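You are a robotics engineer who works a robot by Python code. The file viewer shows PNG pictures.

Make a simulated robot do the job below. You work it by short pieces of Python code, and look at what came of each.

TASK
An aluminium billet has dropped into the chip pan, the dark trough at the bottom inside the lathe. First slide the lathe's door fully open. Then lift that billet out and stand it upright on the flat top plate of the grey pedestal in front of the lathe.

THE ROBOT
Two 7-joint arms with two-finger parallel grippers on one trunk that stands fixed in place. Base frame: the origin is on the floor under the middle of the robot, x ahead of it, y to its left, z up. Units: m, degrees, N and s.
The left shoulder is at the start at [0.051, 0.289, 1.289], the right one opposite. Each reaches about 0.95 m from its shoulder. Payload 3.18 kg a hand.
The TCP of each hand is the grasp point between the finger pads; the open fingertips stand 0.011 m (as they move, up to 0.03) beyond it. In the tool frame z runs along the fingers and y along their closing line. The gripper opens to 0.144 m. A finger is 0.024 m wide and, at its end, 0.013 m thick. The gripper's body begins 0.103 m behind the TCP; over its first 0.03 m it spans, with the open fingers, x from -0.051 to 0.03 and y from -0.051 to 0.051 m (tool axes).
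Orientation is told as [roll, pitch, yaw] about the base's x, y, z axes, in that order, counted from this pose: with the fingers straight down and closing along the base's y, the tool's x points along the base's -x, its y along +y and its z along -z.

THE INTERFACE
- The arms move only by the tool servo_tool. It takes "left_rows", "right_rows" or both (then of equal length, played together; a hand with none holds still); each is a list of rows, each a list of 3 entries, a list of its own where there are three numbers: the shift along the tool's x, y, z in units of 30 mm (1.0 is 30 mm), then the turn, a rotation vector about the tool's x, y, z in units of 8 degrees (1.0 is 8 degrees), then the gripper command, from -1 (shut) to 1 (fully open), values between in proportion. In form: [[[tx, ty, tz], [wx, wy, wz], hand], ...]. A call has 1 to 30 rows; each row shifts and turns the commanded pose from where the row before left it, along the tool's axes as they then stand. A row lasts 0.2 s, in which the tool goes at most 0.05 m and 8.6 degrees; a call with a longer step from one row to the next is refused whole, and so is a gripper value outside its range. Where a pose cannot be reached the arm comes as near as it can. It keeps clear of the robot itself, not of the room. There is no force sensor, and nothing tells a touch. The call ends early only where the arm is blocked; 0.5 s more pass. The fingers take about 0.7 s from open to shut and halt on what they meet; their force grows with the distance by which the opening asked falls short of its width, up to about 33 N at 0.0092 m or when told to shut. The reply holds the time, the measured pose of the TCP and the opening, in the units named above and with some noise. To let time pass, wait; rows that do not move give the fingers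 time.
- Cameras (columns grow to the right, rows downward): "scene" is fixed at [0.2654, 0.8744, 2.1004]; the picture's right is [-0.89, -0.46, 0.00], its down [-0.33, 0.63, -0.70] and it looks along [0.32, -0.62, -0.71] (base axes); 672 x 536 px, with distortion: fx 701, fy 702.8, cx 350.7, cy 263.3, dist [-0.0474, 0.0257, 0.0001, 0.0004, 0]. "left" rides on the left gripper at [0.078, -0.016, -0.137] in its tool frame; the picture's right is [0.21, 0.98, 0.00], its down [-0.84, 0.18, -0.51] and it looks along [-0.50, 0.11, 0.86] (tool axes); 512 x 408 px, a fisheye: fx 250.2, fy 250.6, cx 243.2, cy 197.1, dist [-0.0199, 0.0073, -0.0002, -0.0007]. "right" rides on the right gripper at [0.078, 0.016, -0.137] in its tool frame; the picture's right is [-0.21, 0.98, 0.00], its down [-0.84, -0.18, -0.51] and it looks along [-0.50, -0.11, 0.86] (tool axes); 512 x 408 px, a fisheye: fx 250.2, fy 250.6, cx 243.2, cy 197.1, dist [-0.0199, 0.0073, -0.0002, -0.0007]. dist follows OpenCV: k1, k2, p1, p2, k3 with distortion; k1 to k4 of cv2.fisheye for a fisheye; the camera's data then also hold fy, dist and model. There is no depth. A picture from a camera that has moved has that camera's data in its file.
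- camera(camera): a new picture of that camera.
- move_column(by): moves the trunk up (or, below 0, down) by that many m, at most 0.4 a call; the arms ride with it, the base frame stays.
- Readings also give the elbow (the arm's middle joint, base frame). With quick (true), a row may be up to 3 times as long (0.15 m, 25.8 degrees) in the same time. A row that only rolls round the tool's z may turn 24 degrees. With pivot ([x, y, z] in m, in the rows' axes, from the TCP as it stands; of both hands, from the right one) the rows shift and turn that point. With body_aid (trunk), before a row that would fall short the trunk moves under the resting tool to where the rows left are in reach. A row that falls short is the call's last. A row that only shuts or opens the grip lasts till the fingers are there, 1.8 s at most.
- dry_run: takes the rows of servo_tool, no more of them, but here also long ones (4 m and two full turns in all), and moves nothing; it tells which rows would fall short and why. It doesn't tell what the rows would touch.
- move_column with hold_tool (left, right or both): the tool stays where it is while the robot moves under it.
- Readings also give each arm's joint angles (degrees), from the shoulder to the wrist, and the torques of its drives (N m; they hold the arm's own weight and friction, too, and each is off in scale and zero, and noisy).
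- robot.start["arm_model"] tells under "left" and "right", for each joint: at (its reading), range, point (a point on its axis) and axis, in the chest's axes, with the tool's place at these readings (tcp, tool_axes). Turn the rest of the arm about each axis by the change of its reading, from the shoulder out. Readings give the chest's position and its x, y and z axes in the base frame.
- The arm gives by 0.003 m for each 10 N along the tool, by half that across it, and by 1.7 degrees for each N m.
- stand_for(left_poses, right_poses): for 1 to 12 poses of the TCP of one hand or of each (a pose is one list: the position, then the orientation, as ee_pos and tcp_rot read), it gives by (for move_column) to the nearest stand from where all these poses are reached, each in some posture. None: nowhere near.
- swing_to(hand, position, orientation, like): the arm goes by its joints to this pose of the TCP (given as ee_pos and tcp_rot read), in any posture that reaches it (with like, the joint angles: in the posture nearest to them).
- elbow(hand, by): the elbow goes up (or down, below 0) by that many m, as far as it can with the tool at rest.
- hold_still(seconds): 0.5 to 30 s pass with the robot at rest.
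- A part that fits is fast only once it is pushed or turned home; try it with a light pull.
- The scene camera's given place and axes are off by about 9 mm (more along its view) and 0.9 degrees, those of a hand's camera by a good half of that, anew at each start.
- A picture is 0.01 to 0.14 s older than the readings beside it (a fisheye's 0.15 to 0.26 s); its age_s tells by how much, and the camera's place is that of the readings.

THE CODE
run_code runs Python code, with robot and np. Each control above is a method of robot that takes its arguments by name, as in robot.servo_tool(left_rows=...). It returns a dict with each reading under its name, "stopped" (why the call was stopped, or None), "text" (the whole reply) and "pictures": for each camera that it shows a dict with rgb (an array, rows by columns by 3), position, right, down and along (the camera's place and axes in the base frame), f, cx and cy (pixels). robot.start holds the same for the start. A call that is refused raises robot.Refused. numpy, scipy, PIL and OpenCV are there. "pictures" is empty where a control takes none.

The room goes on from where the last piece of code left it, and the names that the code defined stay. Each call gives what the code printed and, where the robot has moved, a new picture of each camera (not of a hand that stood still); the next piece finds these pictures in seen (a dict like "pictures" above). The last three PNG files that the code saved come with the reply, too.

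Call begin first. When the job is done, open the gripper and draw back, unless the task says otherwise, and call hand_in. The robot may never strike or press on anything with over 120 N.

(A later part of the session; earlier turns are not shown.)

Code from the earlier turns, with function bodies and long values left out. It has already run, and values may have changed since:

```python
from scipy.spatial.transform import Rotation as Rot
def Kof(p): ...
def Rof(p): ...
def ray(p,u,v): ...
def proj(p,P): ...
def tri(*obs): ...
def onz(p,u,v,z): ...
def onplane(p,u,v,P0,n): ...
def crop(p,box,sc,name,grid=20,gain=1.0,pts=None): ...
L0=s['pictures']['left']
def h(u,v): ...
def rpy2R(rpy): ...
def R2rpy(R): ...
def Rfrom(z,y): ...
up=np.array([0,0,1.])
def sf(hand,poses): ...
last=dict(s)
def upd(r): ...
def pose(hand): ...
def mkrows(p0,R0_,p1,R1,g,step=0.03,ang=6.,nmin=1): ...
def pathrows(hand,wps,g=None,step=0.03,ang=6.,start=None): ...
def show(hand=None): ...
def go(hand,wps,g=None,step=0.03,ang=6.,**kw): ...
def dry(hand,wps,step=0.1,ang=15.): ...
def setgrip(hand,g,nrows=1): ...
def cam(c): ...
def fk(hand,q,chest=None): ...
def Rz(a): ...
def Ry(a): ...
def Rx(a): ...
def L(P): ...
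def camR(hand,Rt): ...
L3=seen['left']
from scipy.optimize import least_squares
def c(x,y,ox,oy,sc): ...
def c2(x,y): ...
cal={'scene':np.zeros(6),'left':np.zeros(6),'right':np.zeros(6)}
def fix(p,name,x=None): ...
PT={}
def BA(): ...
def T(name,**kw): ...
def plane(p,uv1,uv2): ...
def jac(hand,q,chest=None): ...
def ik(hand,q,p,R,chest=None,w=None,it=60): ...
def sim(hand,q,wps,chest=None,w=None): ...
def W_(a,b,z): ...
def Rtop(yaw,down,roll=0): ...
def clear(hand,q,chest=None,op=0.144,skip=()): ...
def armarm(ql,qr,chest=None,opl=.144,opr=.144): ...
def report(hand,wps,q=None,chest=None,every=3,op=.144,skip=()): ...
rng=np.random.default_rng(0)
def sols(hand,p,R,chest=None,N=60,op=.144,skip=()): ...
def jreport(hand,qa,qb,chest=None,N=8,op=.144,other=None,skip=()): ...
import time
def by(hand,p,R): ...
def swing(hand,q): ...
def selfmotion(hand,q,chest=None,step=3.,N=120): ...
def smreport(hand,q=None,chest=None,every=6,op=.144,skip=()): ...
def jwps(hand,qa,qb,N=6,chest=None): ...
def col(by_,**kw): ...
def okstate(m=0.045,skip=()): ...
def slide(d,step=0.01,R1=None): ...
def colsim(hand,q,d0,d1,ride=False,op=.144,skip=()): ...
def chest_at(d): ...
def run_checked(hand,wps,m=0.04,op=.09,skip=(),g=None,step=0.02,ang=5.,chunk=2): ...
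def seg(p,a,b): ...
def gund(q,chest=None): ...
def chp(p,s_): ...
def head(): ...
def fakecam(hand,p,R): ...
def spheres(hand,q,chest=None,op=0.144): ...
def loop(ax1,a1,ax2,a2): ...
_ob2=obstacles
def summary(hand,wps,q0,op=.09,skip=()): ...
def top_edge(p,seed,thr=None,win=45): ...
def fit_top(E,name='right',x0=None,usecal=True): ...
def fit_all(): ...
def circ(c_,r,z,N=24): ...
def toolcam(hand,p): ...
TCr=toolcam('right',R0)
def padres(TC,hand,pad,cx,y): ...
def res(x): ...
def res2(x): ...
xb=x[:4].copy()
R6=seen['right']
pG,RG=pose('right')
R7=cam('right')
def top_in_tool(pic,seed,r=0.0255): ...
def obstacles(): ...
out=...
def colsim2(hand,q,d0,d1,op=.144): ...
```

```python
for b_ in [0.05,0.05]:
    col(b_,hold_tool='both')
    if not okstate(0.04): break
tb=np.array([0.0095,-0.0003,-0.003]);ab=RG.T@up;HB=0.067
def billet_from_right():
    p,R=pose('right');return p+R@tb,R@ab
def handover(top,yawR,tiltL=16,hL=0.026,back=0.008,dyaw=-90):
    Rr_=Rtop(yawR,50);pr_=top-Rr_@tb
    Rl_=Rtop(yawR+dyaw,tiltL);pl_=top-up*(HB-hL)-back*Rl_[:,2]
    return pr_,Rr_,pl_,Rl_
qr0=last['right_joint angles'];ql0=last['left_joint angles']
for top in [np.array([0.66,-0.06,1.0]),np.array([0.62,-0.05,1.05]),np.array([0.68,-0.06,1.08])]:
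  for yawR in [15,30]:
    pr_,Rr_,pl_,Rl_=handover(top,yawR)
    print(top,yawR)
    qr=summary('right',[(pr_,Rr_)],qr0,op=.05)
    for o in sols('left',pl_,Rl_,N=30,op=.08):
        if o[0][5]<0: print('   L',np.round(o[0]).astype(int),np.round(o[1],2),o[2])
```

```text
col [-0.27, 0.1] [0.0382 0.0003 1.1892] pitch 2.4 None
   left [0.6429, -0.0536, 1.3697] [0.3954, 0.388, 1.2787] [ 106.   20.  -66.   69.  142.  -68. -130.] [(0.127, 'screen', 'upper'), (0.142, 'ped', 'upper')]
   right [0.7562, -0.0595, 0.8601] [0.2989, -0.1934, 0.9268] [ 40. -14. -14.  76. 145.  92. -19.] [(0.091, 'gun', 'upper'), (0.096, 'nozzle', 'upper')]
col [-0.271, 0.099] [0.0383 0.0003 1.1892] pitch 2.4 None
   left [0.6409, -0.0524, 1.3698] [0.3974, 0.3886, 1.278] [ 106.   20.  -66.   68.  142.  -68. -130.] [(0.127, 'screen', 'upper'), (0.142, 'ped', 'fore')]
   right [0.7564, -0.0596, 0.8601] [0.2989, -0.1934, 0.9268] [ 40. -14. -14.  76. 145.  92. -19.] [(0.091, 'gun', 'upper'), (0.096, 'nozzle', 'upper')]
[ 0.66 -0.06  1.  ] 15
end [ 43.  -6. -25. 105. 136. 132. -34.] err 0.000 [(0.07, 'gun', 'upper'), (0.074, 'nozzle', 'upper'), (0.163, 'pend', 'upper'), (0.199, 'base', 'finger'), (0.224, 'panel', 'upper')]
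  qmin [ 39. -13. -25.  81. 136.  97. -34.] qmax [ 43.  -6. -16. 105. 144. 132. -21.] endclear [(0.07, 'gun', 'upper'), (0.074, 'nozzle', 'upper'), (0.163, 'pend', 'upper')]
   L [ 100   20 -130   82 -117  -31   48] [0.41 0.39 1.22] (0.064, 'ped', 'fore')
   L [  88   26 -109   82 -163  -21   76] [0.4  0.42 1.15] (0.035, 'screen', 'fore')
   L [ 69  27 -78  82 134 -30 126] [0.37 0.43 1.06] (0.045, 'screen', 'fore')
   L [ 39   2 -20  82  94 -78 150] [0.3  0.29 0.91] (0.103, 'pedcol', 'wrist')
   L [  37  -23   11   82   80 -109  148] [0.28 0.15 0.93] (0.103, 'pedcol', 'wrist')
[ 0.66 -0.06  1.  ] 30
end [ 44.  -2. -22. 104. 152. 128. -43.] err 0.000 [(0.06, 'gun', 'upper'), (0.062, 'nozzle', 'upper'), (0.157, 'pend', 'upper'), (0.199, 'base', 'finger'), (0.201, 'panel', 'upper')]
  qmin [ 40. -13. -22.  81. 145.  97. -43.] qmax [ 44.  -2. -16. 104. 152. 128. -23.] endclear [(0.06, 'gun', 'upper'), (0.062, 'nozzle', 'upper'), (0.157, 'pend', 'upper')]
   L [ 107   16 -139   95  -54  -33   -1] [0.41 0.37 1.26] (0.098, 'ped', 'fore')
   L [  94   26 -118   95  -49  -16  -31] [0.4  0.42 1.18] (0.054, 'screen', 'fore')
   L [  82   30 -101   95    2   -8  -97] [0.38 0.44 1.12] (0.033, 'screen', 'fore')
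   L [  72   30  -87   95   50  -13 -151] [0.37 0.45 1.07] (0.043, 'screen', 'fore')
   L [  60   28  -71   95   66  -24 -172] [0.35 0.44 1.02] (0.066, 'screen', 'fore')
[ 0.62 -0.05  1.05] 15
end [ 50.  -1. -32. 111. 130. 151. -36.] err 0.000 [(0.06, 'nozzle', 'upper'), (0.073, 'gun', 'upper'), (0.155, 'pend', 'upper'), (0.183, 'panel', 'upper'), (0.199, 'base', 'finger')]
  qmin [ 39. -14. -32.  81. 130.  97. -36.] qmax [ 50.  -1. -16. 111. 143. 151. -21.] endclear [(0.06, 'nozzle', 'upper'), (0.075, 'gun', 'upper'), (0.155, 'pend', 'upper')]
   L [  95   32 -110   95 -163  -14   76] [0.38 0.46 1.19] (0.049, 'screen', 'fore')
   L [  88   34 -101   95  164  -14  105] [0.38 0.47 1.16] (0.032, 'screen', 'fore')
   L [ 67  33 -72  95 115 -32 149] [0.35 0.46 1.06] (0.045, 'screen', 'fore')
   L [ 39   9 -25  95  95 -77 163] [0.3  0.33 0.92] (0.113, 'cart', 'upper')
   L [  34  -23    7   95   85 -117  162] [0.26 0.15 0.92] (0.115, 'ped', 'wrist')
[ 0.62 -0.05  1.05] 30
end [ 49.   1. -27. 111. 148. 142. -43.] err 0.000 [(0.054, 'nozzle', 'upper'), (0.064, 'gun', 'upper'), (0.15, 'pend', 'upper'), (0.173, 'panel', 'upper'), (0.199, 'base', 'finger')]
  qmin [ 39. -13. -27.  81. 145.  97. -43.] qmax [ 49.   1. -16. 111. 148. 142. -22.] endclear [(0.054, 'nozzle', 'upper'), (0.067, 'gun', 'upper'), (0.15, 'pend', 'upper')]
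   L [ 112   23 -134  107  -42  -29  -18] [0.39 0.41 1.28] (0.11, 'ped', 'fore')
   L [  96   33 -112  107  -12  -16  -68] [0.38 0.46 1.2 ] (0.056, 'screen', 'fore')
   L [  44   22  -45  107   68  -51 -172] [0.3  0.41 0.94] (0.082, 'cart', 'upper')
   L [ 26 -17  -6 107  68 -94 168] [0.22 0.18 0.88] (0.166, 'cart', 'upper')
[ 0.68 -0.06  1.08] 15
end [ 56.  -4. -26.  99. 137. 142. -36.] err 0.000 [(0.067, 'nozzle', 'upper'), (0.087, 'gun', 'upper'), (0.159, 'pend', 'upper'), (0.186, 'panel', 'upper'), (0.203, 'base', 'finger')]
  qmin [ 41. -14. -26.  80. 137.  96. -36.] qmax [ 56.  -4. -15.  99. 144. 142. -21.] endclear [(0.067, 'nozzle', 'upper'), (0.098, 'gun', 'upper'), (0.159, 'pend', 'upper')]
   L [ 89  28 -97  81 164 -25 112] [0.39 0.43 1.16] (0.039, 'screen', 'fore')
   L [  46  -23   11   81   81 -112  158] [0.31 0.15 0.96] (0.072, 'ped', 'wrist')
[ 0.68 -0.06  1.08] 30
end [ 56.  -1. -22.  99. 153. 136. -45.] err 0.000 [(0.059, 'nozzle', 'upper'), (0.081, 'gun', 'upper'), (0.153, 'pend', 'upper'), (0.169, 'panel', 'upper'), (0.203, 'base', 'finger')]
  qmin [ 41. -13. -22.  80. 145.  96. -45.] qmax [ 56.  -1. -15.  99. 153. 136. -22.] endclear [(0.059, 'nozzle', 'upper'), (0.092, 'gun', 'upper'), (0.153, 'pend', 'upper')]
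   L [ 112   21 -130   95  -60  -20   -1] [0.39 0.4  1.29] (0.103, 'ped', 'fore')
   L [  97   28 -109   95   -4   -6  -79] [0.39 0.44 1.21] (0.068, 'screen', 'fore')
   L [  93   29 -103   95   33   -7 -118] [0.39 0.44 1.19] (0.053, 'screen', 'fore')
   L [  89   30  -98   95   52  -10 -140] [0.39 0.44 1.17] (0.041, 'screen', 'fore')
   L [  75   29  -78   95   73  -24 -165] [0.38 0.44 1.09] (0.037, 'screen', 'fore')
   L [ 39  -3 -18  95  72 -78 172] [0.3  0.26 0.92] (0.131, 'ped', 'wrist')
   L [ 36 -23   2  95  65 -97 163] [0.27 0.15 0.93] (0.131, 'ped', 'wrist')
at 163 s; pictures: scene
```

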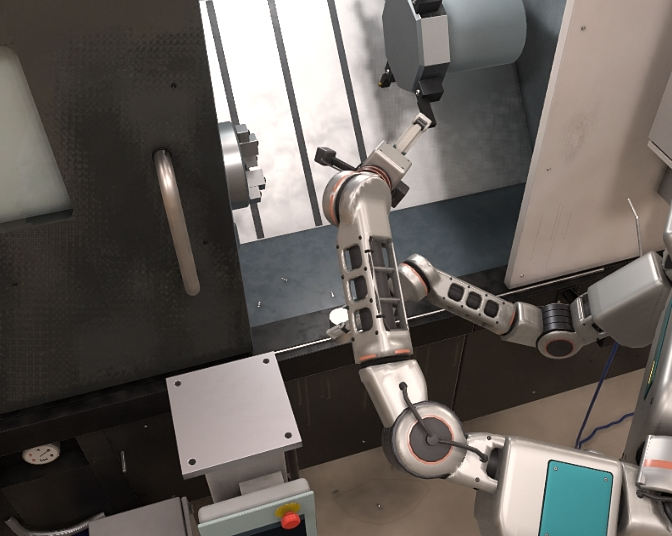

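```python
print(last['text'][-400:])
PC=(PT['A']+PT['B']+PT['C']+PT['D'])/4;print(PC)
for yaw in [-30,0,25]:
    Rp=Rtop(yaw,18);print('yaw',yaw)
    for o in sols('left',PC+[0,0,0.03],Rp,N=40,op=.05,skip=('ped',)):
        print('   L',np.round(o[0]).astype(int),np.round(o[1],2),o[2])
```

```text
ight_joint angles: [40.4, -14.2, -14.5, 76.4, 144.7, 91.9, -19.0]
right_joint torques: [27.03, -6.36, -1.25, 10.88, 0.1, -1.3, 0.23]
right_elbow: [0.2989, -0.1934, 0.9268]
right hand out of reach, approached as far as the arm can: row 1
trunk travel left (down, up): [-0.271, 0.099]
chest position: [0.0383, 0.0003, 1.1892]
chest axes: [[0.9991, 0.0, -0.0414], [0.0, 1.0, 0.0], [0.0414, 0.0, 0.9991]]
[0.7089 0.4068 1.1611]
yaw -30
   L [ 146   66 -147   97  156  -16  138] [0.18 0.61 1.31] (0.063, 'screen', 'body')
   L [ 127   72 -121   97  127  -24  165] [0.18 0.63 1.25] (0.063, 'screen', 'body')
   L [ 112   74 -102   97  119  -29  172] [0.18 0.63 1.23] (0.063, 'screen', 'body')
   L [  50   55  -13   97   99  -69 -172] [0.24 0.58 1.06] (0.063, 'screen', 'body')
   L [ -27  122   18   97 -159  -15   99] [0.18 0.59 1.35] (0.063, 'screen', 'body')
   L [  64    0   41   97   81 -140 -172] [0.39 0.31 1.04] (0.021, 'screen', 'fore')
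   L [  84  -15   67   97   58 -152  169] [0.42 0.22 1.15] (0.063, 'screen', 'body')
   L [  98  -18   84   97   34 -144  148] [0.41 0.2  1.22] (0.063, 'screen', 'body')
   L [ 146   66 -147   97  -33   16  -49] [0.18 0.61 1.31] (0.063, 'screen', 'body')
   L [ 117   73 -108   97  -73   28  -24] [0.18 0.63 1.23] (0.063, 'screen', 'body')
   L [ 78  72 -59  97 -93  42 -21] [0.2  0.63 1.17] (0.063, 'screen', 'body')
   L [  48   47   -4   97 -129   79  -36] [0.26 0.55 1.03] (0.055, 'screen', 'fore')
   L [ -23  133    4   97   54   24 -125] [0.19 0.55 1.4 ] (0.063, 'screen', 'body')
   L [  49   34    7   97 -144   95  -47] [0.3 0.5 1. ] (0.027, 'screen', 'fore')
   L [-31 117  28  97 -20  15 -60] [0.18 0.61 1.32] (0.063, 'screen', 'body')
   L [ 61   4  35  97 164 134 -91] [0.38 0.33 1.02] (0.012, 'screen', 'fore')
   L [ 113  -18  102   97   94  129 -149] [0.39 0.21 1.31] (0.063, 'screen', 'body')
   L [ 146    6  147   97   84   78 -148] [0.29 0.34 1.46] (0.063, 'screen', 'body')
yaw 0
   L [ 147   59 -146  114   44  -44  -78] [0.2  0.59 1.34] (0.063, 'screen', 'body')
   L [ 132   66 -125  114   50  -51  -90] [0.2  0.61 1.28] (0.063, 'screen', 'body')
   L [ 115   69 -104  114   53  -56  -97] [0.21 0.62 1.24] (0.063, 'screen', 'body')
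   L [  83   68  -65  114   57  -66 -107] [0.22 0.62 1.17] (0.063, 'screen', 'body')
   L [  60   59  -35  114   58  -77 -116] [0.24 0.59 1.1 ] (0.063, 'screen', 'body')
   L [  47   26    1  114   55 -101 -139] [0.31 0.45 0.98] (0.044, 'screen', 'fore')
   L [  52   -2   22  114   43 -112 -164] [0.36 0.29 0.98] (0.063, 'screen', 'body')
   L [  64  -21   40  114   28 -112  172] [0.37 0.17 1.04] (0.063, 'screen', 'body')
   L [142 -23 138 114 -21 -64  79] [0.3  0.17 1.43] (0.063, 'screen', 'body')
   L [ 148   58 -146  114 -159   43   79] [0.2  0.59 1.34] (0.063, 'screen', 'body')
   L [ 132   66 -125  114 -157   51   63] [0.2  0.61 1.28] (0.063, 'screen', 'body')
   L [  67   63  -45  114 -163   72   28] [0.23 0.6  1.13] (0.063, 'screen', 'body')
   L [ 47  15   8 114 163 107 -35] [0.33 0.39 0.96] (0.055, 'screen', 'fore')
   L [ 55  -8  26 114 145 113 -64] [0.36 0.25 0.99] (0.063, 'screen', 'body')
   L [ 64 -22  41 114 135 112 -81] [0.37 0.17 1.04] (0.063, 'screen', 'body')
   L [ -58  112   68  114 -157   55   56] [0.21 0.62 1.26] (0.063, 'screen', 'body')
   L [ 148  -15  147  114  127   57 -143] [0.28 0.21 1.47] (0.063, 'screen', 'body')
yaw 25
   L [ 143   41 -144  112   62  -78  -48] [0.26 0.51 1.39] (0.066, 'pedcol', 'finger')
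   L [ 118   54 -108  112   61  -96  -61] [0.28 0.57 1.28] (0.067, 'pedcol', 'finger')
   L [  65   44  -40  112   49 -115  -87] [0.32 0.53 1.08] (0.048, 'screen', 'fore')
   L [  54   29  -21  112   37 -117 -104] [0.33 0.45 1.01] (0.058, 'screen', 'fore')
   L [  50   -7    8  112    5 -103 -149] [0.35 0.25 0.97] (0.067, 'pedcol', 'finger')
   L [ 145   39 -146  112 -161   77   90] [0.26 0.51 1.4 ] (0.067, 'pedcol', 'finger')
   L [ 80  52 -61 112 163 110  33] [0.3  0.56 1.15] (0.067, 'pedcol', 'finger')
   L [ 53  24 -16 112 135 117  -8] [0.34 0.43 1.  ] (0.067, 'pedcol', 'finger')
   L [ 50   4   0 112 124 109 -26] [0.35 0.31 0.96] (0.067, 'pedcol', 'finger')
at 163 s; pictures: none, as the robot has not moved
```

```python
def assembly(top,yawR,beta,gamma,tiltL=16,hL=0.026,back=0.008,dyaw=-90):
    pr_,Rr_,pl_,Rl_=handover(np.zeros(3),0,tiltL,hL,back,dyaw)
    A=Rz(yawR)@Ry(-beta)@Rx(gamma)
    return top+A@pr_,A@Rr_,top+A@pl_,A@Rl_,A@up
qlS=np.array([135,30,-116,113,37,-46,-62.]);cands=[]
t0=time.time()
for it in range(700):
    top=np.array([rng.uniform(.6,.76),rng.uniform(-.15,0.05),rng.uniform(1.05,1.35)]);yawR=rng.uniform(10,60);beta=rng.uniform(0,45);gamma=rng.uniform(-30,30)
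    pr_,Rr_,pl_,Rl_,ax=assembly(top,yawR,beta,gamma)
    qr,er=ik('right',qr0,pr_,Rr_,it=30)
    if er>1e-3: continue
    mr=min(142-abs(qr[4]),130-qr[5],qr[5]-35,(qr[1]+12)*2,145-abs(qr[6]),120-qr[3],qr[3]-45)
    if mr<0: continue
    ql,er=ik('left',qlS,pl_,Rl_,it=30)
    if er>1e-3: continue
    ml=min(135-abs(ql[4]),-ql[5]-25,145-abs(ql[6]),150-ql[0],ql[2]+135,122-ql[3])
    if ml<0: continue
    cr=clear('right',qr,None,.05)[0];cl=clear('left',ql,None,.08)[0]
    cands.append((min(mr,ml,(cr[0]-0.05)*500,(cl[0]-0.05)*300),top,yawR,beta,gamma,qr,ql,cr,cl))
cands.sort(key=lambda c_:-c_[0]);print(len(cands),time.time()-t0)
for c_ in cands[:10]: print('%.0f'%c_[0],np.round(c_[1],2),np.round(c_[2:5]),np.round(c_[5]).astype(int),np.round(c_[6]).astype(int),c_[7],c_[8])
```

```text
3 5.0870420932769775
-6 [ 0.71 -0.02  1.08] [ 31.  25. -25.] [ 40 -10 -28 104 139  90 -32] [  82   27 -103   74 -114  -36   11] (0.077, 'gun', 'upper') (0.029, 'screen', 'fore')
-6 [ 0.7  -0.02  1.1 ] [ 30.  21. -28.] [ 44 -10 -31 105 133 101 -36] [  81   27 -100   76 -113  -37   14] (0.082, 'gun', 'upper') (0.029, 'screen', 'fore')
-8 [ 0.67 -0.13  1.08] [ 23.  28. -30.] [ 33  -1 -27 119 131  97 -33] [  82   12 -106   64 -113  -45   15] (0.034, 'gun', 'upper') (0.07, 'screen', 'upper')
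at 163 s; pictures: none, as the robot has not moved
```

```python
qlS=np.array([105,25,-70,80,-85,55,0.]);cands=[]
for it in range(700):
    top=np.array([rng.uniform(.6,.76),rng.uniform(-.2,0.05),rng.uniform(1.05,1.4)]);yawR=rng.uniform(-5,30);beta=rng.uniform(0,45);gamma=rng.uniform(-15,15)
    pr_,Rr_,pl_,Rl_,ax=assembly(top,yawR,beta,gamma)
    qr,er=ik('right',qr0,pr_,Rr_,it=30)
    if er>1e-3: continue
    mr=min(145-abs(qr[4]),130-qr[5],qr[5]-35,(qr[1]+14)*2,145-abs(qr[6]),120-qr[3],qr[3]-45)
    if mr<0: continue
    ql,er=ik('left',qlS,pl_,Rl_,it=30)
    if er>1e-3: continue
    ml=min(135-abs(ql[4]),ql[5]-25,145-abs(ql[6]),150-ql[0],ql[2]+135,122-ql[3],ql[3]-45)
    if ml<0: continue
    cr=clear('right',qr,None,.05)[0];cl=clear('left',ql,None,.08)[0]
    cands.append((min(mr,ml,(cr[0]-0.05)*500,(cl[0]-0.05)*300),top,yawR,beta,gamma,qr,ql,cr,cl))
cands.sort(key=lambda c_:-c_[0]);print(len(cands))
for c_ in cands[:12]: print('%.0f'%c_[0],np.round(c_[1],2),np.round(c_[2:5]),np.round(c_[5]).astype(int),np.round(c_[6]).astype(int),c_[7],c_[8])
```

```text
37
7 [ 0.71 -0.11  1.11] [ 7. 43. -7.] [ 30 -11 -20 113 136  73 -11] [  69    9  -55   59  -72   49 -121] (0.066, 'gun', 'upper') (0.077, 'pedcol', 'wrist')
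6 [ 0.73 -0.09  1.36] [17. 28. -9.] [ 78 -10 -15  92 139 123 -39] [ 93  12 -59  61 -79  47 -76] (0.089, 'nozzle', 'upper') (0.089, 'screen', 'upper')
5 [ 0.68 -0.14  1.29] [ 8. 38. -4.] [ 58  -7 -16 115 133 115 -31] [ 88  10 -61  65 -79  47 -88] (0.076, 'nozzle', 'upper') (0.081, 'screen', 'upper')
4 [ 0.72 -0.08  1.09] [ 23.   7. -13.] [ 54  -5 -23  97 141 124 -43] [ 61  17 -57  73 -73  29 -73] (0.069, 'nozzle', 'upper') (0.085, 'screen', 'fore')
4 [ 0.69 -0.13  1.17] [-2. 31.  5.] [ 44 -10 -17 116 129 109 -21] [ 82  10 -65  59 -77  56 -98] (0.084, 'gun', 'upper') (0.08, 'screen', 'upper')
4 [ 0.65 -0.04  1.31] [20. 33. -7.] [ 65 -12 -21 111 134 126 -37] [ 91  31 -69  92 -91  33 -49] (0.089, 'nozzle', 'upper') (0.064, 'screen', 'fore')
3 [ 0.68 -0.08  1.1 ] [  7.  29. -13.] [ 37 -12 -29 111 119 104 -22] [  63   14  -52   65  -68   54 -114] (0.079, 'gun', 'upper') (0.061, 'pedcol', 'wrist')
2 [ 0.71 -0.19  1.11] [ 8. 16. -3.] [ 47   1 -14 111 139 122 -35] [ 74   1 -62  52 -74  48 -90] (0.055, 'nozzle', 'upper') (0.122, 'screen', 'upper')
2 [ 0.75 -0.1   1.36] [17. 21. -8.] [ 83  -8 -14  83 141 128 -42] [ 94   8 -59  52 -77  51 -75] (0.089, 'nozzle', 'upper') (0.104, 'ped', 'fore')
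2 [ 0.75 -0.14  1.15] [16.  9. -7.] [ 63  -2 -17  92 143 127 -41] [ 76   5 -59  53 -74  45 -79] (0.061, 'nozzle', 'upper') (0.095, 'ped', 'fore')
2 [ 0.68 -0.14  1.09] [ 3. 16. -8.] [ 45  -5 -24 112 120 128 -32] [  68    7  -57   57  -70   56 -102] (0.069, 'gun', 'upper') (0.099, 'pedcol', 'wrist')
2 [ 0.74 -0.09  1.17] [ 15.  28. -11.] [ 51 -10 -19 102 139 102 -29] [  73   11  -54   58  -72   47 -101] (0.084, 'nozzle', 'upper') (0.057, 'ped', 'fore')
at 163 s; pictures: none, as the robot has not moved
```

```python
qa=last['left_joint angles']
path=[qa,[112,28,-75,78,115,-30,-110],[112,30,-75,80,20,-30,-70],[110,30,-73,80,-70,-30,-30],[105,28,-70,80,-80,0,-35],[100,27,-68,80,-85,45,-45]]
wl=[]
for a,b in zip(path[:-1],path[1:]): wl+=jwps('left',a,b,4)
q=report('left',wl,every=5,op=.08)
print(np.array([w_[0] for w_ in wl]).min(0),np.array([w_[0] for w_ in wl]).max(0))
```

```text
[ 106   21  -66   70  138  -63 -127] err0.000 elb [ 0.56 -0.    1.28] [(0.128, 'screen', 'upper'), (0.145, 'ped', 'fore')] (0.207, 'finger', 'wrist')
[ 111   28  -73   78  113  -31 -109] err0.000 elb [ 0.57 -0.05  1.3 ] [(0.148, 'screen', 'upper'), (0.177, 'ped', 'fore')] (0.296, 'finger', 'wrist')
[118  30 -85  79  75 -24 -89] err0.000 elb [ 0.56 -0.07  1.33] [(0.188, 'screen', 'upper'), (0.196, 'door', 'finger')] (0.349, 'body', 'wrist')
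[111  30 -74  80  36 -30 -77] err0.000 elb [ 0.57 -0.06  1.3 ] [(0.152, 'screen', 'upper'), (0.182, 'ped', 'fore')] (0.382, 'wrist', 'wrist')
[104  27 -62  80   4 -29 -77] err0.000 elb [ 0.58 -0.04  1.27] [(0.114, 'screen', 'upper'), (0.148, 'ped', 'fore')] (0.382, 'wrist', 'wrist')
[ 97  23 -49  80 -29 -18 -80] err0.000 elb [ 0.57 -0.01  1.23] [(0.079, 'screen', 'upper'), (0.111, 'ped', 'fore')] (0.38, 'wrist', 'wrist')
[ 92  20 -42  80 -54  -1 -83] err0.000 elb [0.57 0.   1.21] [(0.067, 'screen', 'upper'), (0.093, 'ped', 'fore')] (0.37, 'fore', 'wrist')
[111  29 -81  80 -38   4 -69] err0.000 elb [ 0.57 -0.06  1.3 ] [(0.15, 'screen', 'upper'), (0.167, 'ped', 'fore')] (0.311, 'body', 'wrist')
[120  29 -99  80 -37  22 -64] err0.000 elb [ 0.56 -0.06  1.34] [(0.189, 'ped', 'fore'), (0.196, 'screen', 'upper')] (0.212, 'finger', 'wrist')
[ 120   29 -101   80  -38   27  -63] err0.000 elb [ 0.56 -0.06  1.34] [(0.19, 'ped', 'fore'), (0.2, 'screen', 'upper')] (0.19, 'finger', 'wrist')
[ 0.6489 -0.0437  1.3442] [0.7688 0.1259 1.66  ]
at 163 s; pictures: none, as the robot has not moved
```

```python
def jstep(hand,goal,maxd=25.,m=0.06,op=.08,free=(),g=None):
    for k in range(12):
        q=np.array(last[hand+'_joint angles']);gl=np.array([q[i] if goal[i] is None else goal[i] for i in range(7)],float)
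        dq=gl-q;mx=np.abs(dq).max()
        qn=q+dq*min(1,maxd/mx)
        if not run_checked(hand,jwps(hand,q,qn,2),m=m,op=op,step=0.03,ang=7,g=g): return False
        if mx<=maxd: return True
    return False
N_=None
ok=jstep('left',[112,30,-75,80,115,-26,-110],g=0.25)
if ok: ok=jstep('left',[N_,N_,N_,N_,20,-24,-60],maxd=35)
show('left')
```

```text
0 [ 108   26  -69   75  125  -44 -118] pred [ 108   26  -70   75  124  -44 -117] tcp [0.476 0.495 1.434] elb [ 0.57 -0.03  1.3 ] [(0.136, 'screen', 'upper'), (0.162, 'ped', 'fore')] d 0.099
0 [ 109   30  -72   80  112  -28 -108] pred [ 110   30  -72   80  113  -28 -108] tcp [0.499 0.48  1.489] elb [ 0.57 -0.06  1.3 ] [(0.148, 'screen', 'upper'), (0.179, 'ped', 'fore')] d 0.099
0 [117  31 -83  80  76 -19 -84] pred [117  31 -83  80  76 -19 -85] tcp [0.555 0.483 1.508] elb [ 0.57 -0.07  1.33] [(0.185, 'screen', 'upper'), (0.209, 'ped', 'fore')] d 0.099
0 [112  30 -75  80  47 -25 -80] pred [112  30 -75  80  46 -25 -78] tcp [0.593 0.471 1.538] elb [ 0.57 -0.06  1.31] [(0.159, 'screen', 'upper'), (0.189, 'ped', 'fore')] d 0.099
0 [106  28 -65  80  29 -26 -76] pred [106  28 -65  80  29 -26 -76] tcp [0.602 0.456 1.576] elb [ 0.57 -0.04  1.28] [(0.127, 'screen', 'upper'), (0.161, 'ped', 'fore')] d 0.099
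left pos [0.7487, 0.0947, 1.5755] rot [130.4, 49.2, -89.7] open 0.0902 
  q [106.3, 28.1, -65.0, 79.9, 28.7, -26.4, -75.8] 
  tq [23.4, -1.42, 9.89, -0.91, -0.63, 0.43, 0.02] elbow [0.3795, 0.432, 1.2836]
t 169.6 chest [0.0382, -0.0004, 1.191] [0.9992, 0.0, -0.039] travel [-0.271, 0.099] stopped None
at 170 s; pictures: scene, left
```

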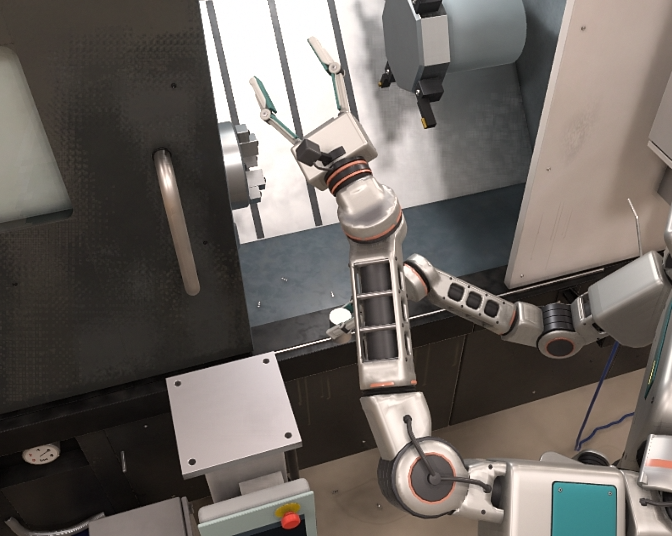

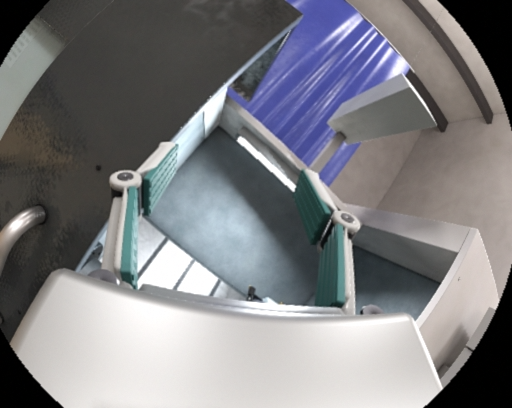

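```python
ok=jstep('left',[N_,N_,N_,N_,10,32,-76],maxd=32)
if ok and last['left_joint angles'][5]>10: ok=jstep('left',[N_,N_,N_,N_,-70,42,-45],maxd=35)
show('left')
```

```text
0 [107  28 -66  80  23   6 -80] pred [107  28 -66  80  25   6 -82] tcp [0.489 0.434 1.609] elb [ 0.57 -0.04  1.29] [(0.129, 'screen', 'upper'), (0.163, 'ped', 'fore')] d 0.099
0 [108  29 -69  80  16  33 -81] pred [109  29 -70  79  17  33 -81] tcp [0.403 0.388 1.608] elb [ 0.57 -0.05  1.29] [(0.14, 'screen', 'upper'), (0.172, 'ped', 'fore')] d 0.099
0 [116  31 -83  80   4  37 -82] pred [116  30 -82  79   3  37 -82] tcp [0.395 0.416 1.542] elb [ 0.57 -0.07  1.33] [(0.185, 'screen', 'upper'), (0.209, 'ped', 'fore')] d 0.099
0 [127  30 -99  79  -8  38 -80] pred [125  31 -98  79  -8  38 -80] tcp [0.414 0.444 1.468] elb [ 0.55 -0.09  1.38] [(0.239, 'screen', 'upper'), (0.247, 'ped', 'fore')] d 0.099
0 [ 136   28 -113   79  -20   37  -74] pred [ 136   28 -114   79  -18   37  -75] tcp [0.464 0.46  1.404] elb [ 0.53 -0.09  1.41] [(0.269, 'door', 'finger'), (0.274, 'ped', 'fore')] d 0.099
0 [ 144   23 -129   79  -27   34  -69] pred [ 144   24 -129   79  -28   34  -68] tcp [0.53  0.459 1.358] elb [ 0.49 -0.1   1.45] [(0.229, 'door', 'finger'), (0.246, 'handle', 'finger')] d 0.099
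0 [ 148   21 -136   78  -50   37  -55] pred [ 151   16 -144   79  -35   33  -63] tcp [0.605 0.436 1.329] elb [ 0.47 -0.09  1.47] [(0.198, 'handle', 'finger'), (0.211, 'ped', 'body')] d 0.099
0 [ 150   19 -140   79  -65   39  -46] pred [ 151   16 -145   79  -55   36  -50] tcp [0.648 0.414 1.327] elb [ 0.46 -0.09  1.47] [(0.173, 'ped', 'finger'), (0.186, 'handle', 'finger')] d 0.099
left pos [0.7524, 0.1572, 1.327] rot [-50.7, 22.3, 89.0] open 0.0902 
  q [150.0, 18.8, -140.3, 79.4, -64.7, 39.2, -45.9] 
  tq [19.82, -1.02, 6.92, -9.16, -0.31, -0.91, -0.03] elbow [0.2656, 0.3846, 1.4741]
t 182.3 chest [0.0373, 0.0011, 1.1911] [0.9993, 0.0, -0.0375] travel [-0.271, 0.099] stopped None
at 182 s; pictures: scene, left
```

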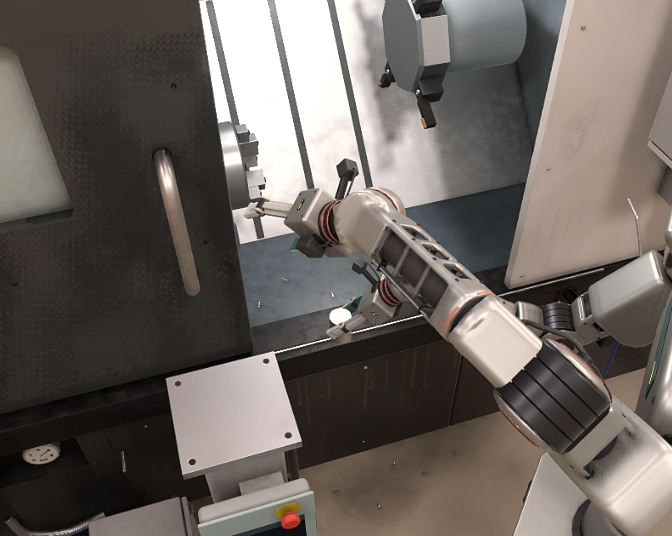

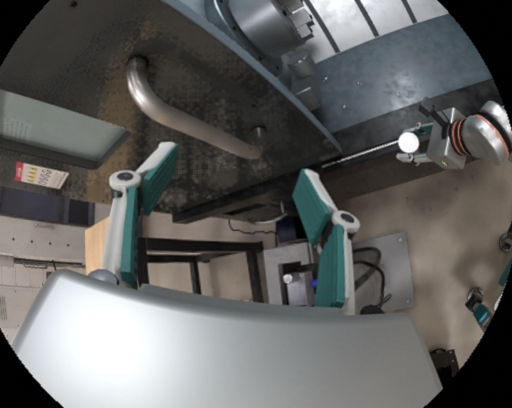

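```python
L9=seen['left']
top=np.array([0.71,-0.09,1.26]);pr_,Rr_,pl_,Rl_,ax=assembly(top,13,35,-6)
preL=pl_-0.11*Rl_[:,2]
print(preL,Rl_[:,2],Rl_[:,0])
ql1=report('left',[(preL,Rl_)],every=4,op=.09)
qr1=report('right',[(pr_,Rr_)],every=4,op=.05)
print(armarm(ql1,qr1,None,.09,.05))
ql2=summary('left',[(pl_,Rl_)],ql1)
Rp=Rtop(-45,16)
ql3=report('left',[(preL,Rl_),(PC+[0,-0.1,0.15],Rtop(-55,16)),(PC+[0,0,0.10],Rp),(PC+[0,0,0.026],Rp)],q=ql2,every=4,op=.05)
```

```text
[0.6962 0.0217 1.2434] [ 0.3186 -0.9372 -0.1422] [-0.5113 -0.2963  0.8067]
[ 149   21 -138   81  -64   36  -47] err0.000 elb [ 0.47 -0.1   1.47] [(0.175, 'ped', 'finger'), (0.185, 'handle', 'finger')] (0.237, 'finger', 'wrist')
[ 138   31 -126   86  -58   29  -56] err0.000 elb [ 0.53 -0.12  1.41] [(0.163, 'ped', 'body'), (0.201, 'handle', 'finger')] (0.188, 'finger', 'wrist')
[ 120   37 -106   87  -49   27  -75] err0.000 elb [ 0.58 -0.12  1.32] [(0.135, 'ped', 'body'), (0.184, 'pedcol', 'body')] (0.142, 'finger', 'wrist')
[ 98  36 -85  83 -40  34 -99] err0.000 elb [ 0.6  -0.09  1.23] [(0.067, 'ped', 'fore'), (0.088, 'screen', 'fore')] (0.098, 'finger', 'wrist')
[ 40 -14 -15  79 144  93 -20] err0.000 elb [0.08 0.34 0.93] [(0.09, 'gun', 'upper'), (0.097, 'nozzle', 'upper')] (0.244, 'finger', 'wrist')
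[ 40 -13 -17  91 141  99 -22] err0.000 elb [0.07 0.35 0.93] [(0.087, 'gun', 'upper'), (0.095, 'nozzle', 'upper')] (0.22, 'finger', 'cam')
[ 43 -12 -18  99 139 103 -25] err0.000 elb [0.08 0.36 0.94] [(0.089, 'gun', 'upper'), (0.091, 'nozzle', 'upper')] (0.195, 'finger', 'cam')
[ 47 -11 -19 104 138 106 -27] err0.000 elb [0.09 0.38 0.96] [(0.088, 'nozzle', 'upper'), (0.096, 'gun', 'upper')] (0.155, 'finger', 'finger')
[ 53 -11 -18 108 137 108 -28] err0.000 elb [0.11 0.4  0.99] [(0.087, 'nozzle', 'upper'), (0.108, 'gun', 'upper')] (0.124, 'finger', 'finger')
[ 56 -11 -18 108 137 108 -29] err0.000 elb [0.11 0.4  1.01] [(0.086, 'nozzle', 'upper'), (0.116, 'gun', 'upper')] (0.121, 'finger', 'finger')
(0.047, 'finger', 'finger')
end [  97.   20.  -86.   69.  -40.   31. -100.] err 0.000 [(0.069, 'ped', 'fore'), (0.084, 'screen', 'upper'), (0.12, 'pedcol', 'fore'), (0.198, 'door', 'finger'), (0.234, 'handle', 'body')]
  qmin [  97.   20.  -86.   69.  -40.   31. -100.] qmax [ 98.  33. -86.  81. -40.  33. -99.] endclear [(0.08, 'ped', 'fore'), (0.087, 'screen', 'upper'), (0.126, 'pedcol', 'fore')]
[ 97  23 -86  72 -40  31 -99] err0.000 elb [ 0.57 -0.01  1.22] [(0.075, 'ped', 'fore'), (0.084, 'screen', 'upper')] (0.067, 'finger', 'wrist')
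[ 98  36 -85  83 -40  34 -99] err0.000 elb [ 0.6  -0.09  1.23] [(0.067, 'ped', 'fore'), (0.088, 'screen', 'fore')] (0.098, 'finger', 'wrist')
[104  45 -89  86 -38  36 -88] err0.000 elb [ 0.6  -0.14  1.25] [(0.083, 'ped', 'wrist'), (0.112, 'screen', 'fore')] (0.166, 'finger', 'wrist')
[110  52 -94  85 -38  41 -78] err0.000 elb [ 0.6  -0.19  1.26] [(0.092, 'ped', 'body'), (0.14, 'screen', 'fore')] (0.24, 'finger', 'wrist')
[117  57 -99  81 -41  50 -69] err0.000 elb [ 0.59 -0.23  1.28] [(0.112, 'ped', 'body'), (0.165, 'pedcol', 'body')] (0.317, 'finger', 'wrist')
[ 119   62 -103   79  -44   53  -65] err0.000 elb [ 0.59 -0.26  1.28] [(0.108, 'ped', 'body'), (0.159, 'pedcol', 'body')] (0.375, 'finger', 'wrist')
[ 116   69 -104   81  -43   48  -67] err0.000 elb [ 0.58 -0.3   1.25] [(0.06, 'ped', 'body'), (0.104, 'screen', 'body')] (0.398, 'finger', 'wrist')
[ 110   70 -103   83  -39   44  -72] err0.000 elb [ 0.58 -0.3   1.23] [(0.012, 'ped', 'finger'), (0.055, 'screen', 'body')] (0.382, 'finger', 'wrist')
at 182 s; pictures: none, as the robot has not moved
```

```python
top=np.array([0.71,-0.09,1.30]);pr_,Rr_,pl_,Rl_,ax=assembly(top,13,35,-6)
preL=pl_-0.12*Rl_[:,2]
def split(hand,p1,R1,N):
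    p,R=pose(hand);rv=Rot.from_matrix(R.T@R1).as_rotvec()
    return [(p+(p1-p)*t,R@Rot.from_rotvec(rv*t).as_matrix()) for t in np.linspace(0,1,N+1)[1:]]
ok=run_checked('left',split('left',preL,Rl_,3),m=0.06,chunk=1,step=0.025,ang=6)
if ok:
    w=split('right',pr_,Rr_,4)
    o=sim('right',last['right_joint angles'],w);print(min(armarm(last['left_joint angles'],q,None,.09,.05) for q,_ in o))
    ok=run_checked('right',w,m=0.055,op=.05,chunk=1,step=0.02,ang=4)
show()
```

```text
0 [ 139   31 -124   84  -64   34  -53] pred [ 141   30 -127   84  -58   32  -56] tcp [0.604 0.429 1.312] elb [ 0.53 -0.12  1.41] [(0.178, 'ped', 'body'), (0.198, 'handle', 'finger')] d 0.099
1 [ 122   38 -105   85  -53   32  -72] pred [ 122   38 -105   85  -53   32  -72] tcp [0.56  0.447 1.301] elb [ 0.58 -0.12  1.33] [(0.156, 'ped', 'body'), (0.208, 'screen', 'elbow')] d 0.099
2 [102  37 -84  82 -42  38 -96] pred [102  37 -85  82 -41  37 -96] tcp [0.518 0.461 1.285] elb [ 0.6  -0.09  1.25] [(0.094, 'ped', 'fore'), (0.112, 'screen', 'fore')] d 0.099
(0.042, 'finger', 'finger')
0 [ 41 -13 -17  91 141 100 -23] pred [ 42 -13 -17  90 141 100 -22] tcp [0.484 0.568 0.965] elb [0.08 0.35 0.93] [(0.088, 'gun', 'upper'), (0.094, 'nozzle', 'upper')] d 0.099
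1 [ 46 -12 -18 100 138 107 -26] pred [ 46 -12 -18  99 138 107 -26] tcp [0.472 0.566 1.078] elb [0.09 0.37 0.96] [(0.09, 'nozzle', 'upper'), (0.095, 'gun', 'upper')] d 0.099
2 [ 53 -11 -18 105 136 111 -29] pred [ 53 -11 -18 104 136 111 -29] tcp [0.458 0.564 1.184] elb [0.11 0.4  0.99] [(0.087, 'nozzle', 'upper'), (0.109, 'gun', 'upper')] d 0.099
3 [ 62 -11 -17 106 136 113 -31] pred [ 62 -11 -17 106 136 113 -31] tcp [0.445 0.562 1.288] elb [0.13 0.41 1.04] [(0.087, 'nozzle', 'upper'), (0.129, 'gun', 'upper')] d 0.099
left pos [0.6924, 0.033, 1.2847] rot [-75.5, 53.9, 30.5] open 0.0902 
  q [102.0, 36.8, -84.5, 81.9, -42.0, 37.7, -95.4] 
  tq [24.62, -1.15, 11.17, -1.61, 0.43, -0.51, -0.01] elbow [0.3636, 0.4819, 1.245]
right pos [0.7112, -0.0909, 1.2885] rot [18.1, 74.3, -153.0] open 0.0505 
  q [62.2, -11.3, -16.7, 105.8, 135.9, 113.0, -31.1] 
  tq [26.67, -3.3, 1.21, 5.15, -0.06, -1.89, 0.23] elbow [0.3813, -0.2057, 1.0387]
t 194.1 chest [0.0377, 0.0002, 1.1906] [0.9993, 0.0, -0.0379] travel [-0.271, 0.099] stopped None
at 194 s; pictures: scene, right, left
```

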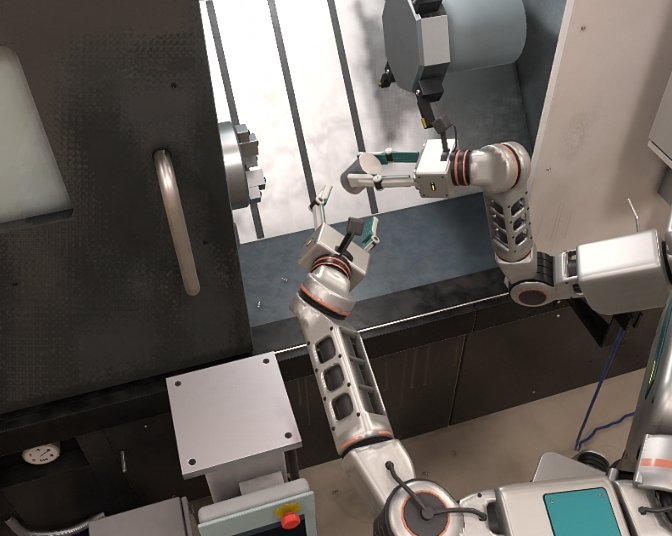

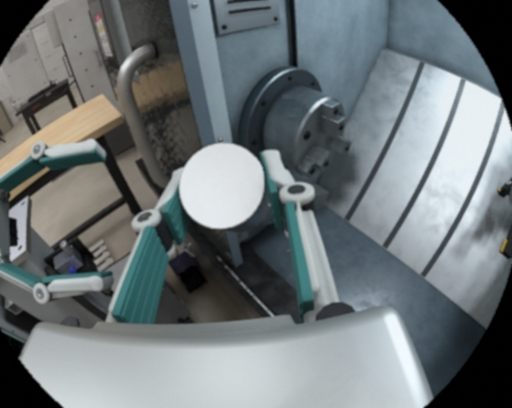

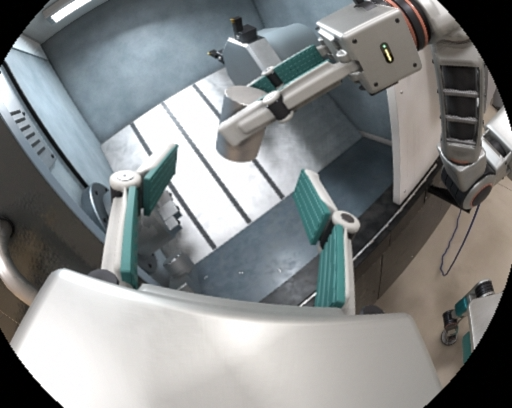

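```python
L10=seen['left'];R8=seen['right']
print(top_in_tool(R8,(222,185)))
crop(L10,(100,125,380,265),4,'a.png',gain=1.2,grid=10)
crop(L3,(45,125,425,285),3,'b.png',gain=1.2,grid=20)
def bil_pts(t,a,H,r=0.0255,N=24):
    u=np.cross(a,[0,1,0]);u/=np.linalg.norm(u);v=np.cross(a,u)
    c_=np.array([r*(u*np.cos(x)+v*np.sin(x)) for x in np.linspace(0,2*np.pi,N,endpoint=False)])
    return np.vstack([t+c_,t-a*H+c_])
t_,a_=billet_from_right()
crop(fix(L10,'left'),(200,70,310,175),9,'c.png',gain=1.2,grid=10,pts=bil_pts(t_,a_,HB))
```

```text
(array([ 0.0101, -0.0002, -0.0042]), np.float64(-1.6533229727494088), np.float64(0.12935932943007947))
at 194 s; pictures: a.png, b.png, c.png
```

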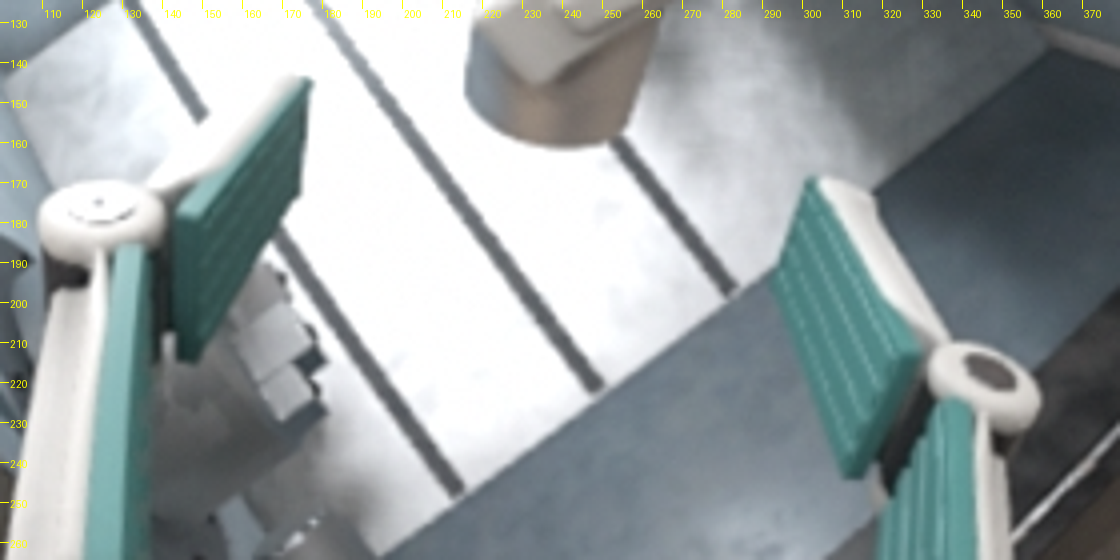

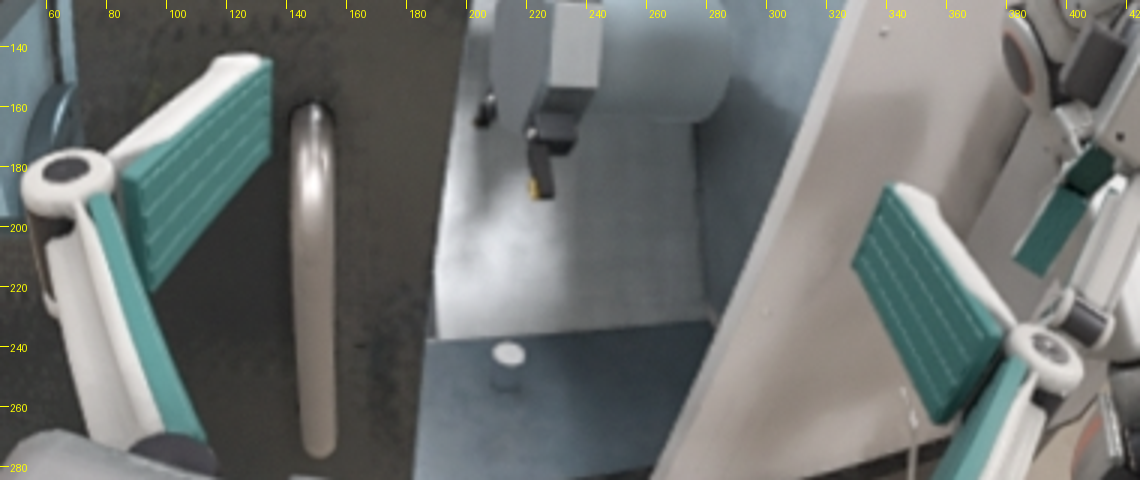

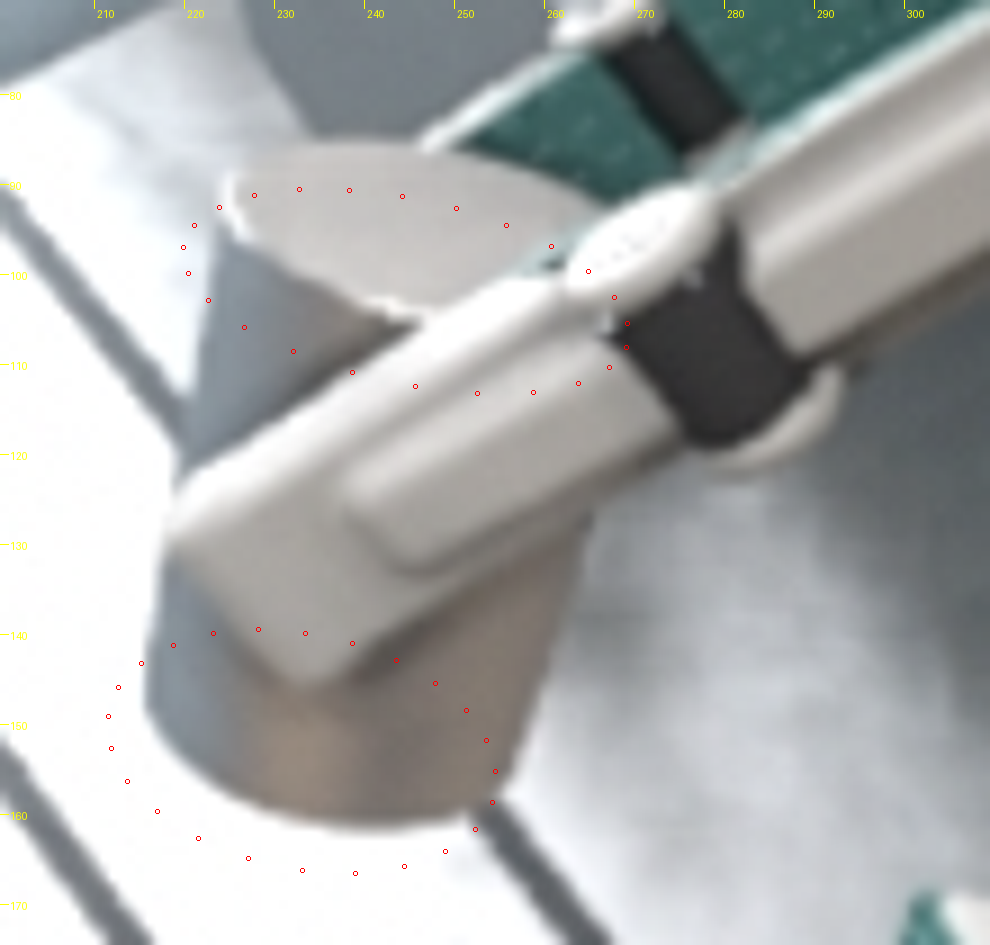

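```python
TCl=toolcam('left',L0)
padL={0.0902:[(177,143.7),(174.2,173),(301.7,168.3),(292.7,193),(124.5,175.5),(346.7,217)],0.1438:[(134.7,144.5),(134.5,176.3),(339.7,185.7),(328.3,212.5),(66,180.7),(394,240)]}
def resL(x): return np.r_[x[:3]/0.005,x[3:6]/np.radians(.4),padres(TCl,'left',padL,x[:6],x[6:])]
o=least_squares(resL,[0]*6+[.012,.013,.014,.058,.025,.011]);print(o.x[:3],np.degrees(o.x[3:6]),o.x[6:],np.abs(o.fun[6:]).max(),'old',cal['left'])
calL_pad=o.x[:6].copy()
f=fix(L10,'left',calL_pad)
toppx=[c(x,y,200,70,9) for x,y in [(222,190),(245,160),(310,143),(400,142),(500,163),(560,187),(245,243),(310,283),(390,313)]]
botpx=[c(x,y,200,70,9) for x,y in [(148,715),(190,770),(260,810),(370,830),(460,820),(505,790)]]
sidepx=[c(x,y,200,70,9) for x,y in [(212,260),(190,410),(160,580),(147,680),(592,520),(550,680)]]
t_,a_=billet_from_right()
def fit_bil(f,toppx,botpx,sidepx,t_,a_,r=0.0255,H0=None):
    def res(x):
        t=t_+x[:3];a=Rot.from_rotvec(x[3:6]).as_matrix()@a_;H=x[6];out=[x[:3]/0.005,x[3:6]/np.radians(1.0)]
        if H0: out.append([(H-H0)/0.0005])
        for px,cc in [(toppx,t),(botpx,t-a*H)]:
            out.append([(np.linalg.norm(onplane(f,*uv,cc,a)-cc)-r)/0.0012 for uv in px])
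        for uv in sidepx:
            o_,d=ray(f,*uv);m=np.cross(d,a);out.append([(abs((t-o_)@m)/np.linalg.norm(m)-r)/0.0005])
        return np.concatenate(out)
    o=least_squares(res,[0,0,0,0,0,0,0.067]);return t_+o.x[:3],Rot.from_rotvec(o.x[3:6]).as_matrix()@a_,o.x[6],o
tl_,al_,Hl,o=fit_bil(f,toppx,botpx,sidepx,t_,a_)
pL,RL=pose('left');print('shift in left tool axes',RL.T@o.x[:3],'tilt',np.degrees(o.x[3:6]),'H',Hl,np.round(o.fun[6:],1))
crop(f,(200,70,310,175),9,'c.png',gain=1.2,grid=10,pts=bil_pts(tl_,al_,Hl))
```

```text
[0.0037 0.0052 0.003 ] [-0.2325  0.0219 -0.169 ] [0.0115 0.0125 0.0145 0.059  0.0265 0.011 ] 3.038046124884583 old [ 0.0052  0.0037  0.0013 -0.0003  0.0002 -0.    ]
shift in left tool axes [0.0029 0.0019 0.0054] tilt [-0.1645  0.6656 -0.095 ] H 0.06969400829390095 [ 0.2  0.5  0.2  0.3 -0.1 -0.6  0.2 -0.1  0.   0.2  0.2  0.1 -0.3  0.1
 -0.2 -0.  -0.7  0.1 -0.5 -0.7  0.4]
at 194 s; pictures: c.png
```

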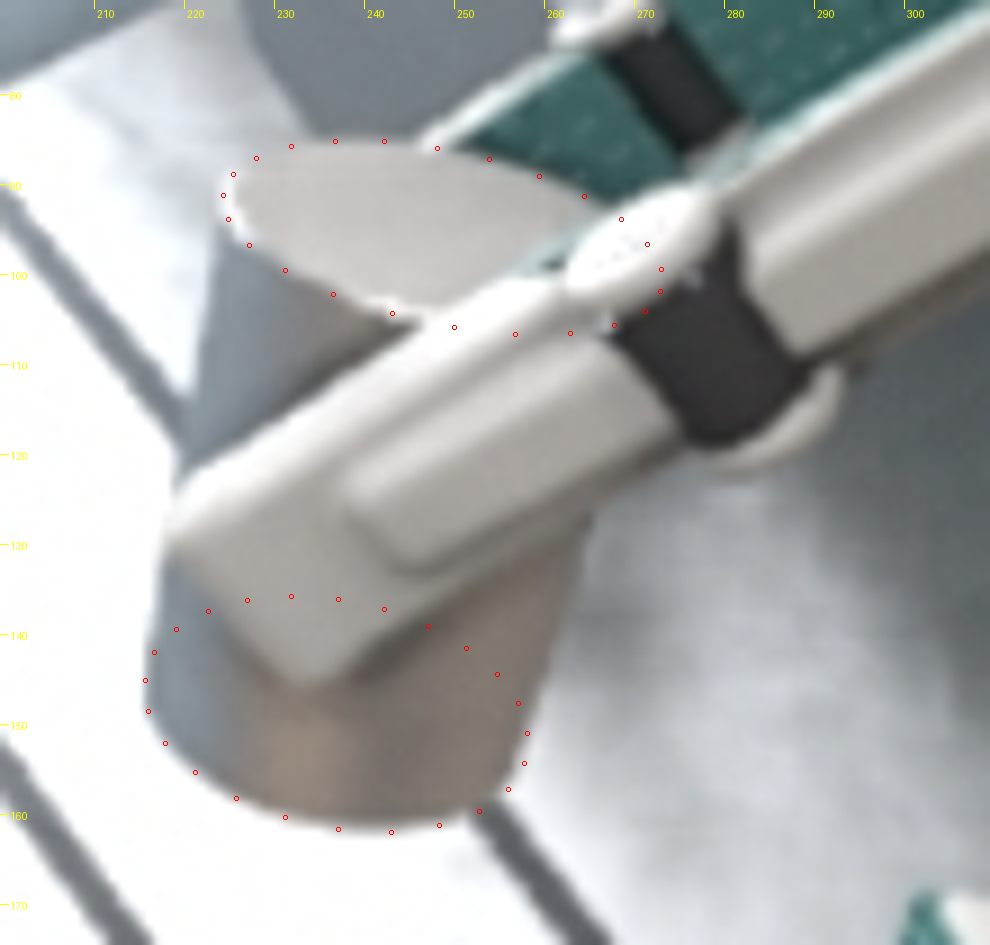

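```python
cal['left']=calL_pad.copy();HB=0.070
def left_grasp(t,a,hL=0.026,back=0.004,tilt=16):
    _,Rr=pose('right');d=Rr[:,1]-a*(Rr[:,1]@a);d/=np.linalg.norm(d)
    if d@Rl_[:,2]<0: d=-d
    z=d*np.cos(np.radians(tilt))-a*np.sin(np.radians(tilt));R=Rfrom(z,np.cross(d,a))
    return t-a*(HB-hL)-back*z,R
gl,RGl=left_grasp(tl_,al_);print(gl,pl_,np.degrees(Rot.from_matrix(Rl_.T@RGl).as_rotvec()))
ok=run_checked('left',[(gl-0.075*RGl[:,2],RGl)],m=0.06,step=0.01,ang=2);show('left')
robot.hold_still(seconds=0.5);L11=cam('left');R9=cam('right')
crop(fix(L11,'left'),(190,70,320,200),8,'c.png',gain=1.2,grid=10,pts=bil_pts(tl_,al_,HB))
```

```text
[ 0.7329 -0.0914  1.2632] [ 0.7312 -0.0814  1.2677] [-0.3631  0.0759 -1.0376]
0 [100  29 -84  77 -43  35 -94] pred [101  29 -85  76 -42  35 -95] tcp [0.49  0.512 1.272] elb [ 0.58 -0.04  1.24] [(0.088, 'ped', 'fore'), (0.099, 'screen', 'upper')] d 0.099
left pos [0.7086, -0.0233, 1.2723] rot [-76.2, 54.5, 29.9] open 0.0902 
  q [100.3, 29.2, -84.3, 76.7, -42.7, 34.6, -94.3] 
  tq [25.58, 0.11, 10.9, -1.13, 0.33, -0.61, 0.04] elbow [0.3879, 0.438, 1.2412]
t 196.6 chest [0.0378, 0.0001, 1.1906] [0.9993, 0.0, -0.038] travel [-0.271, 0.099] stopped None
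at 197 s; pictures: scene, left, c.png
```

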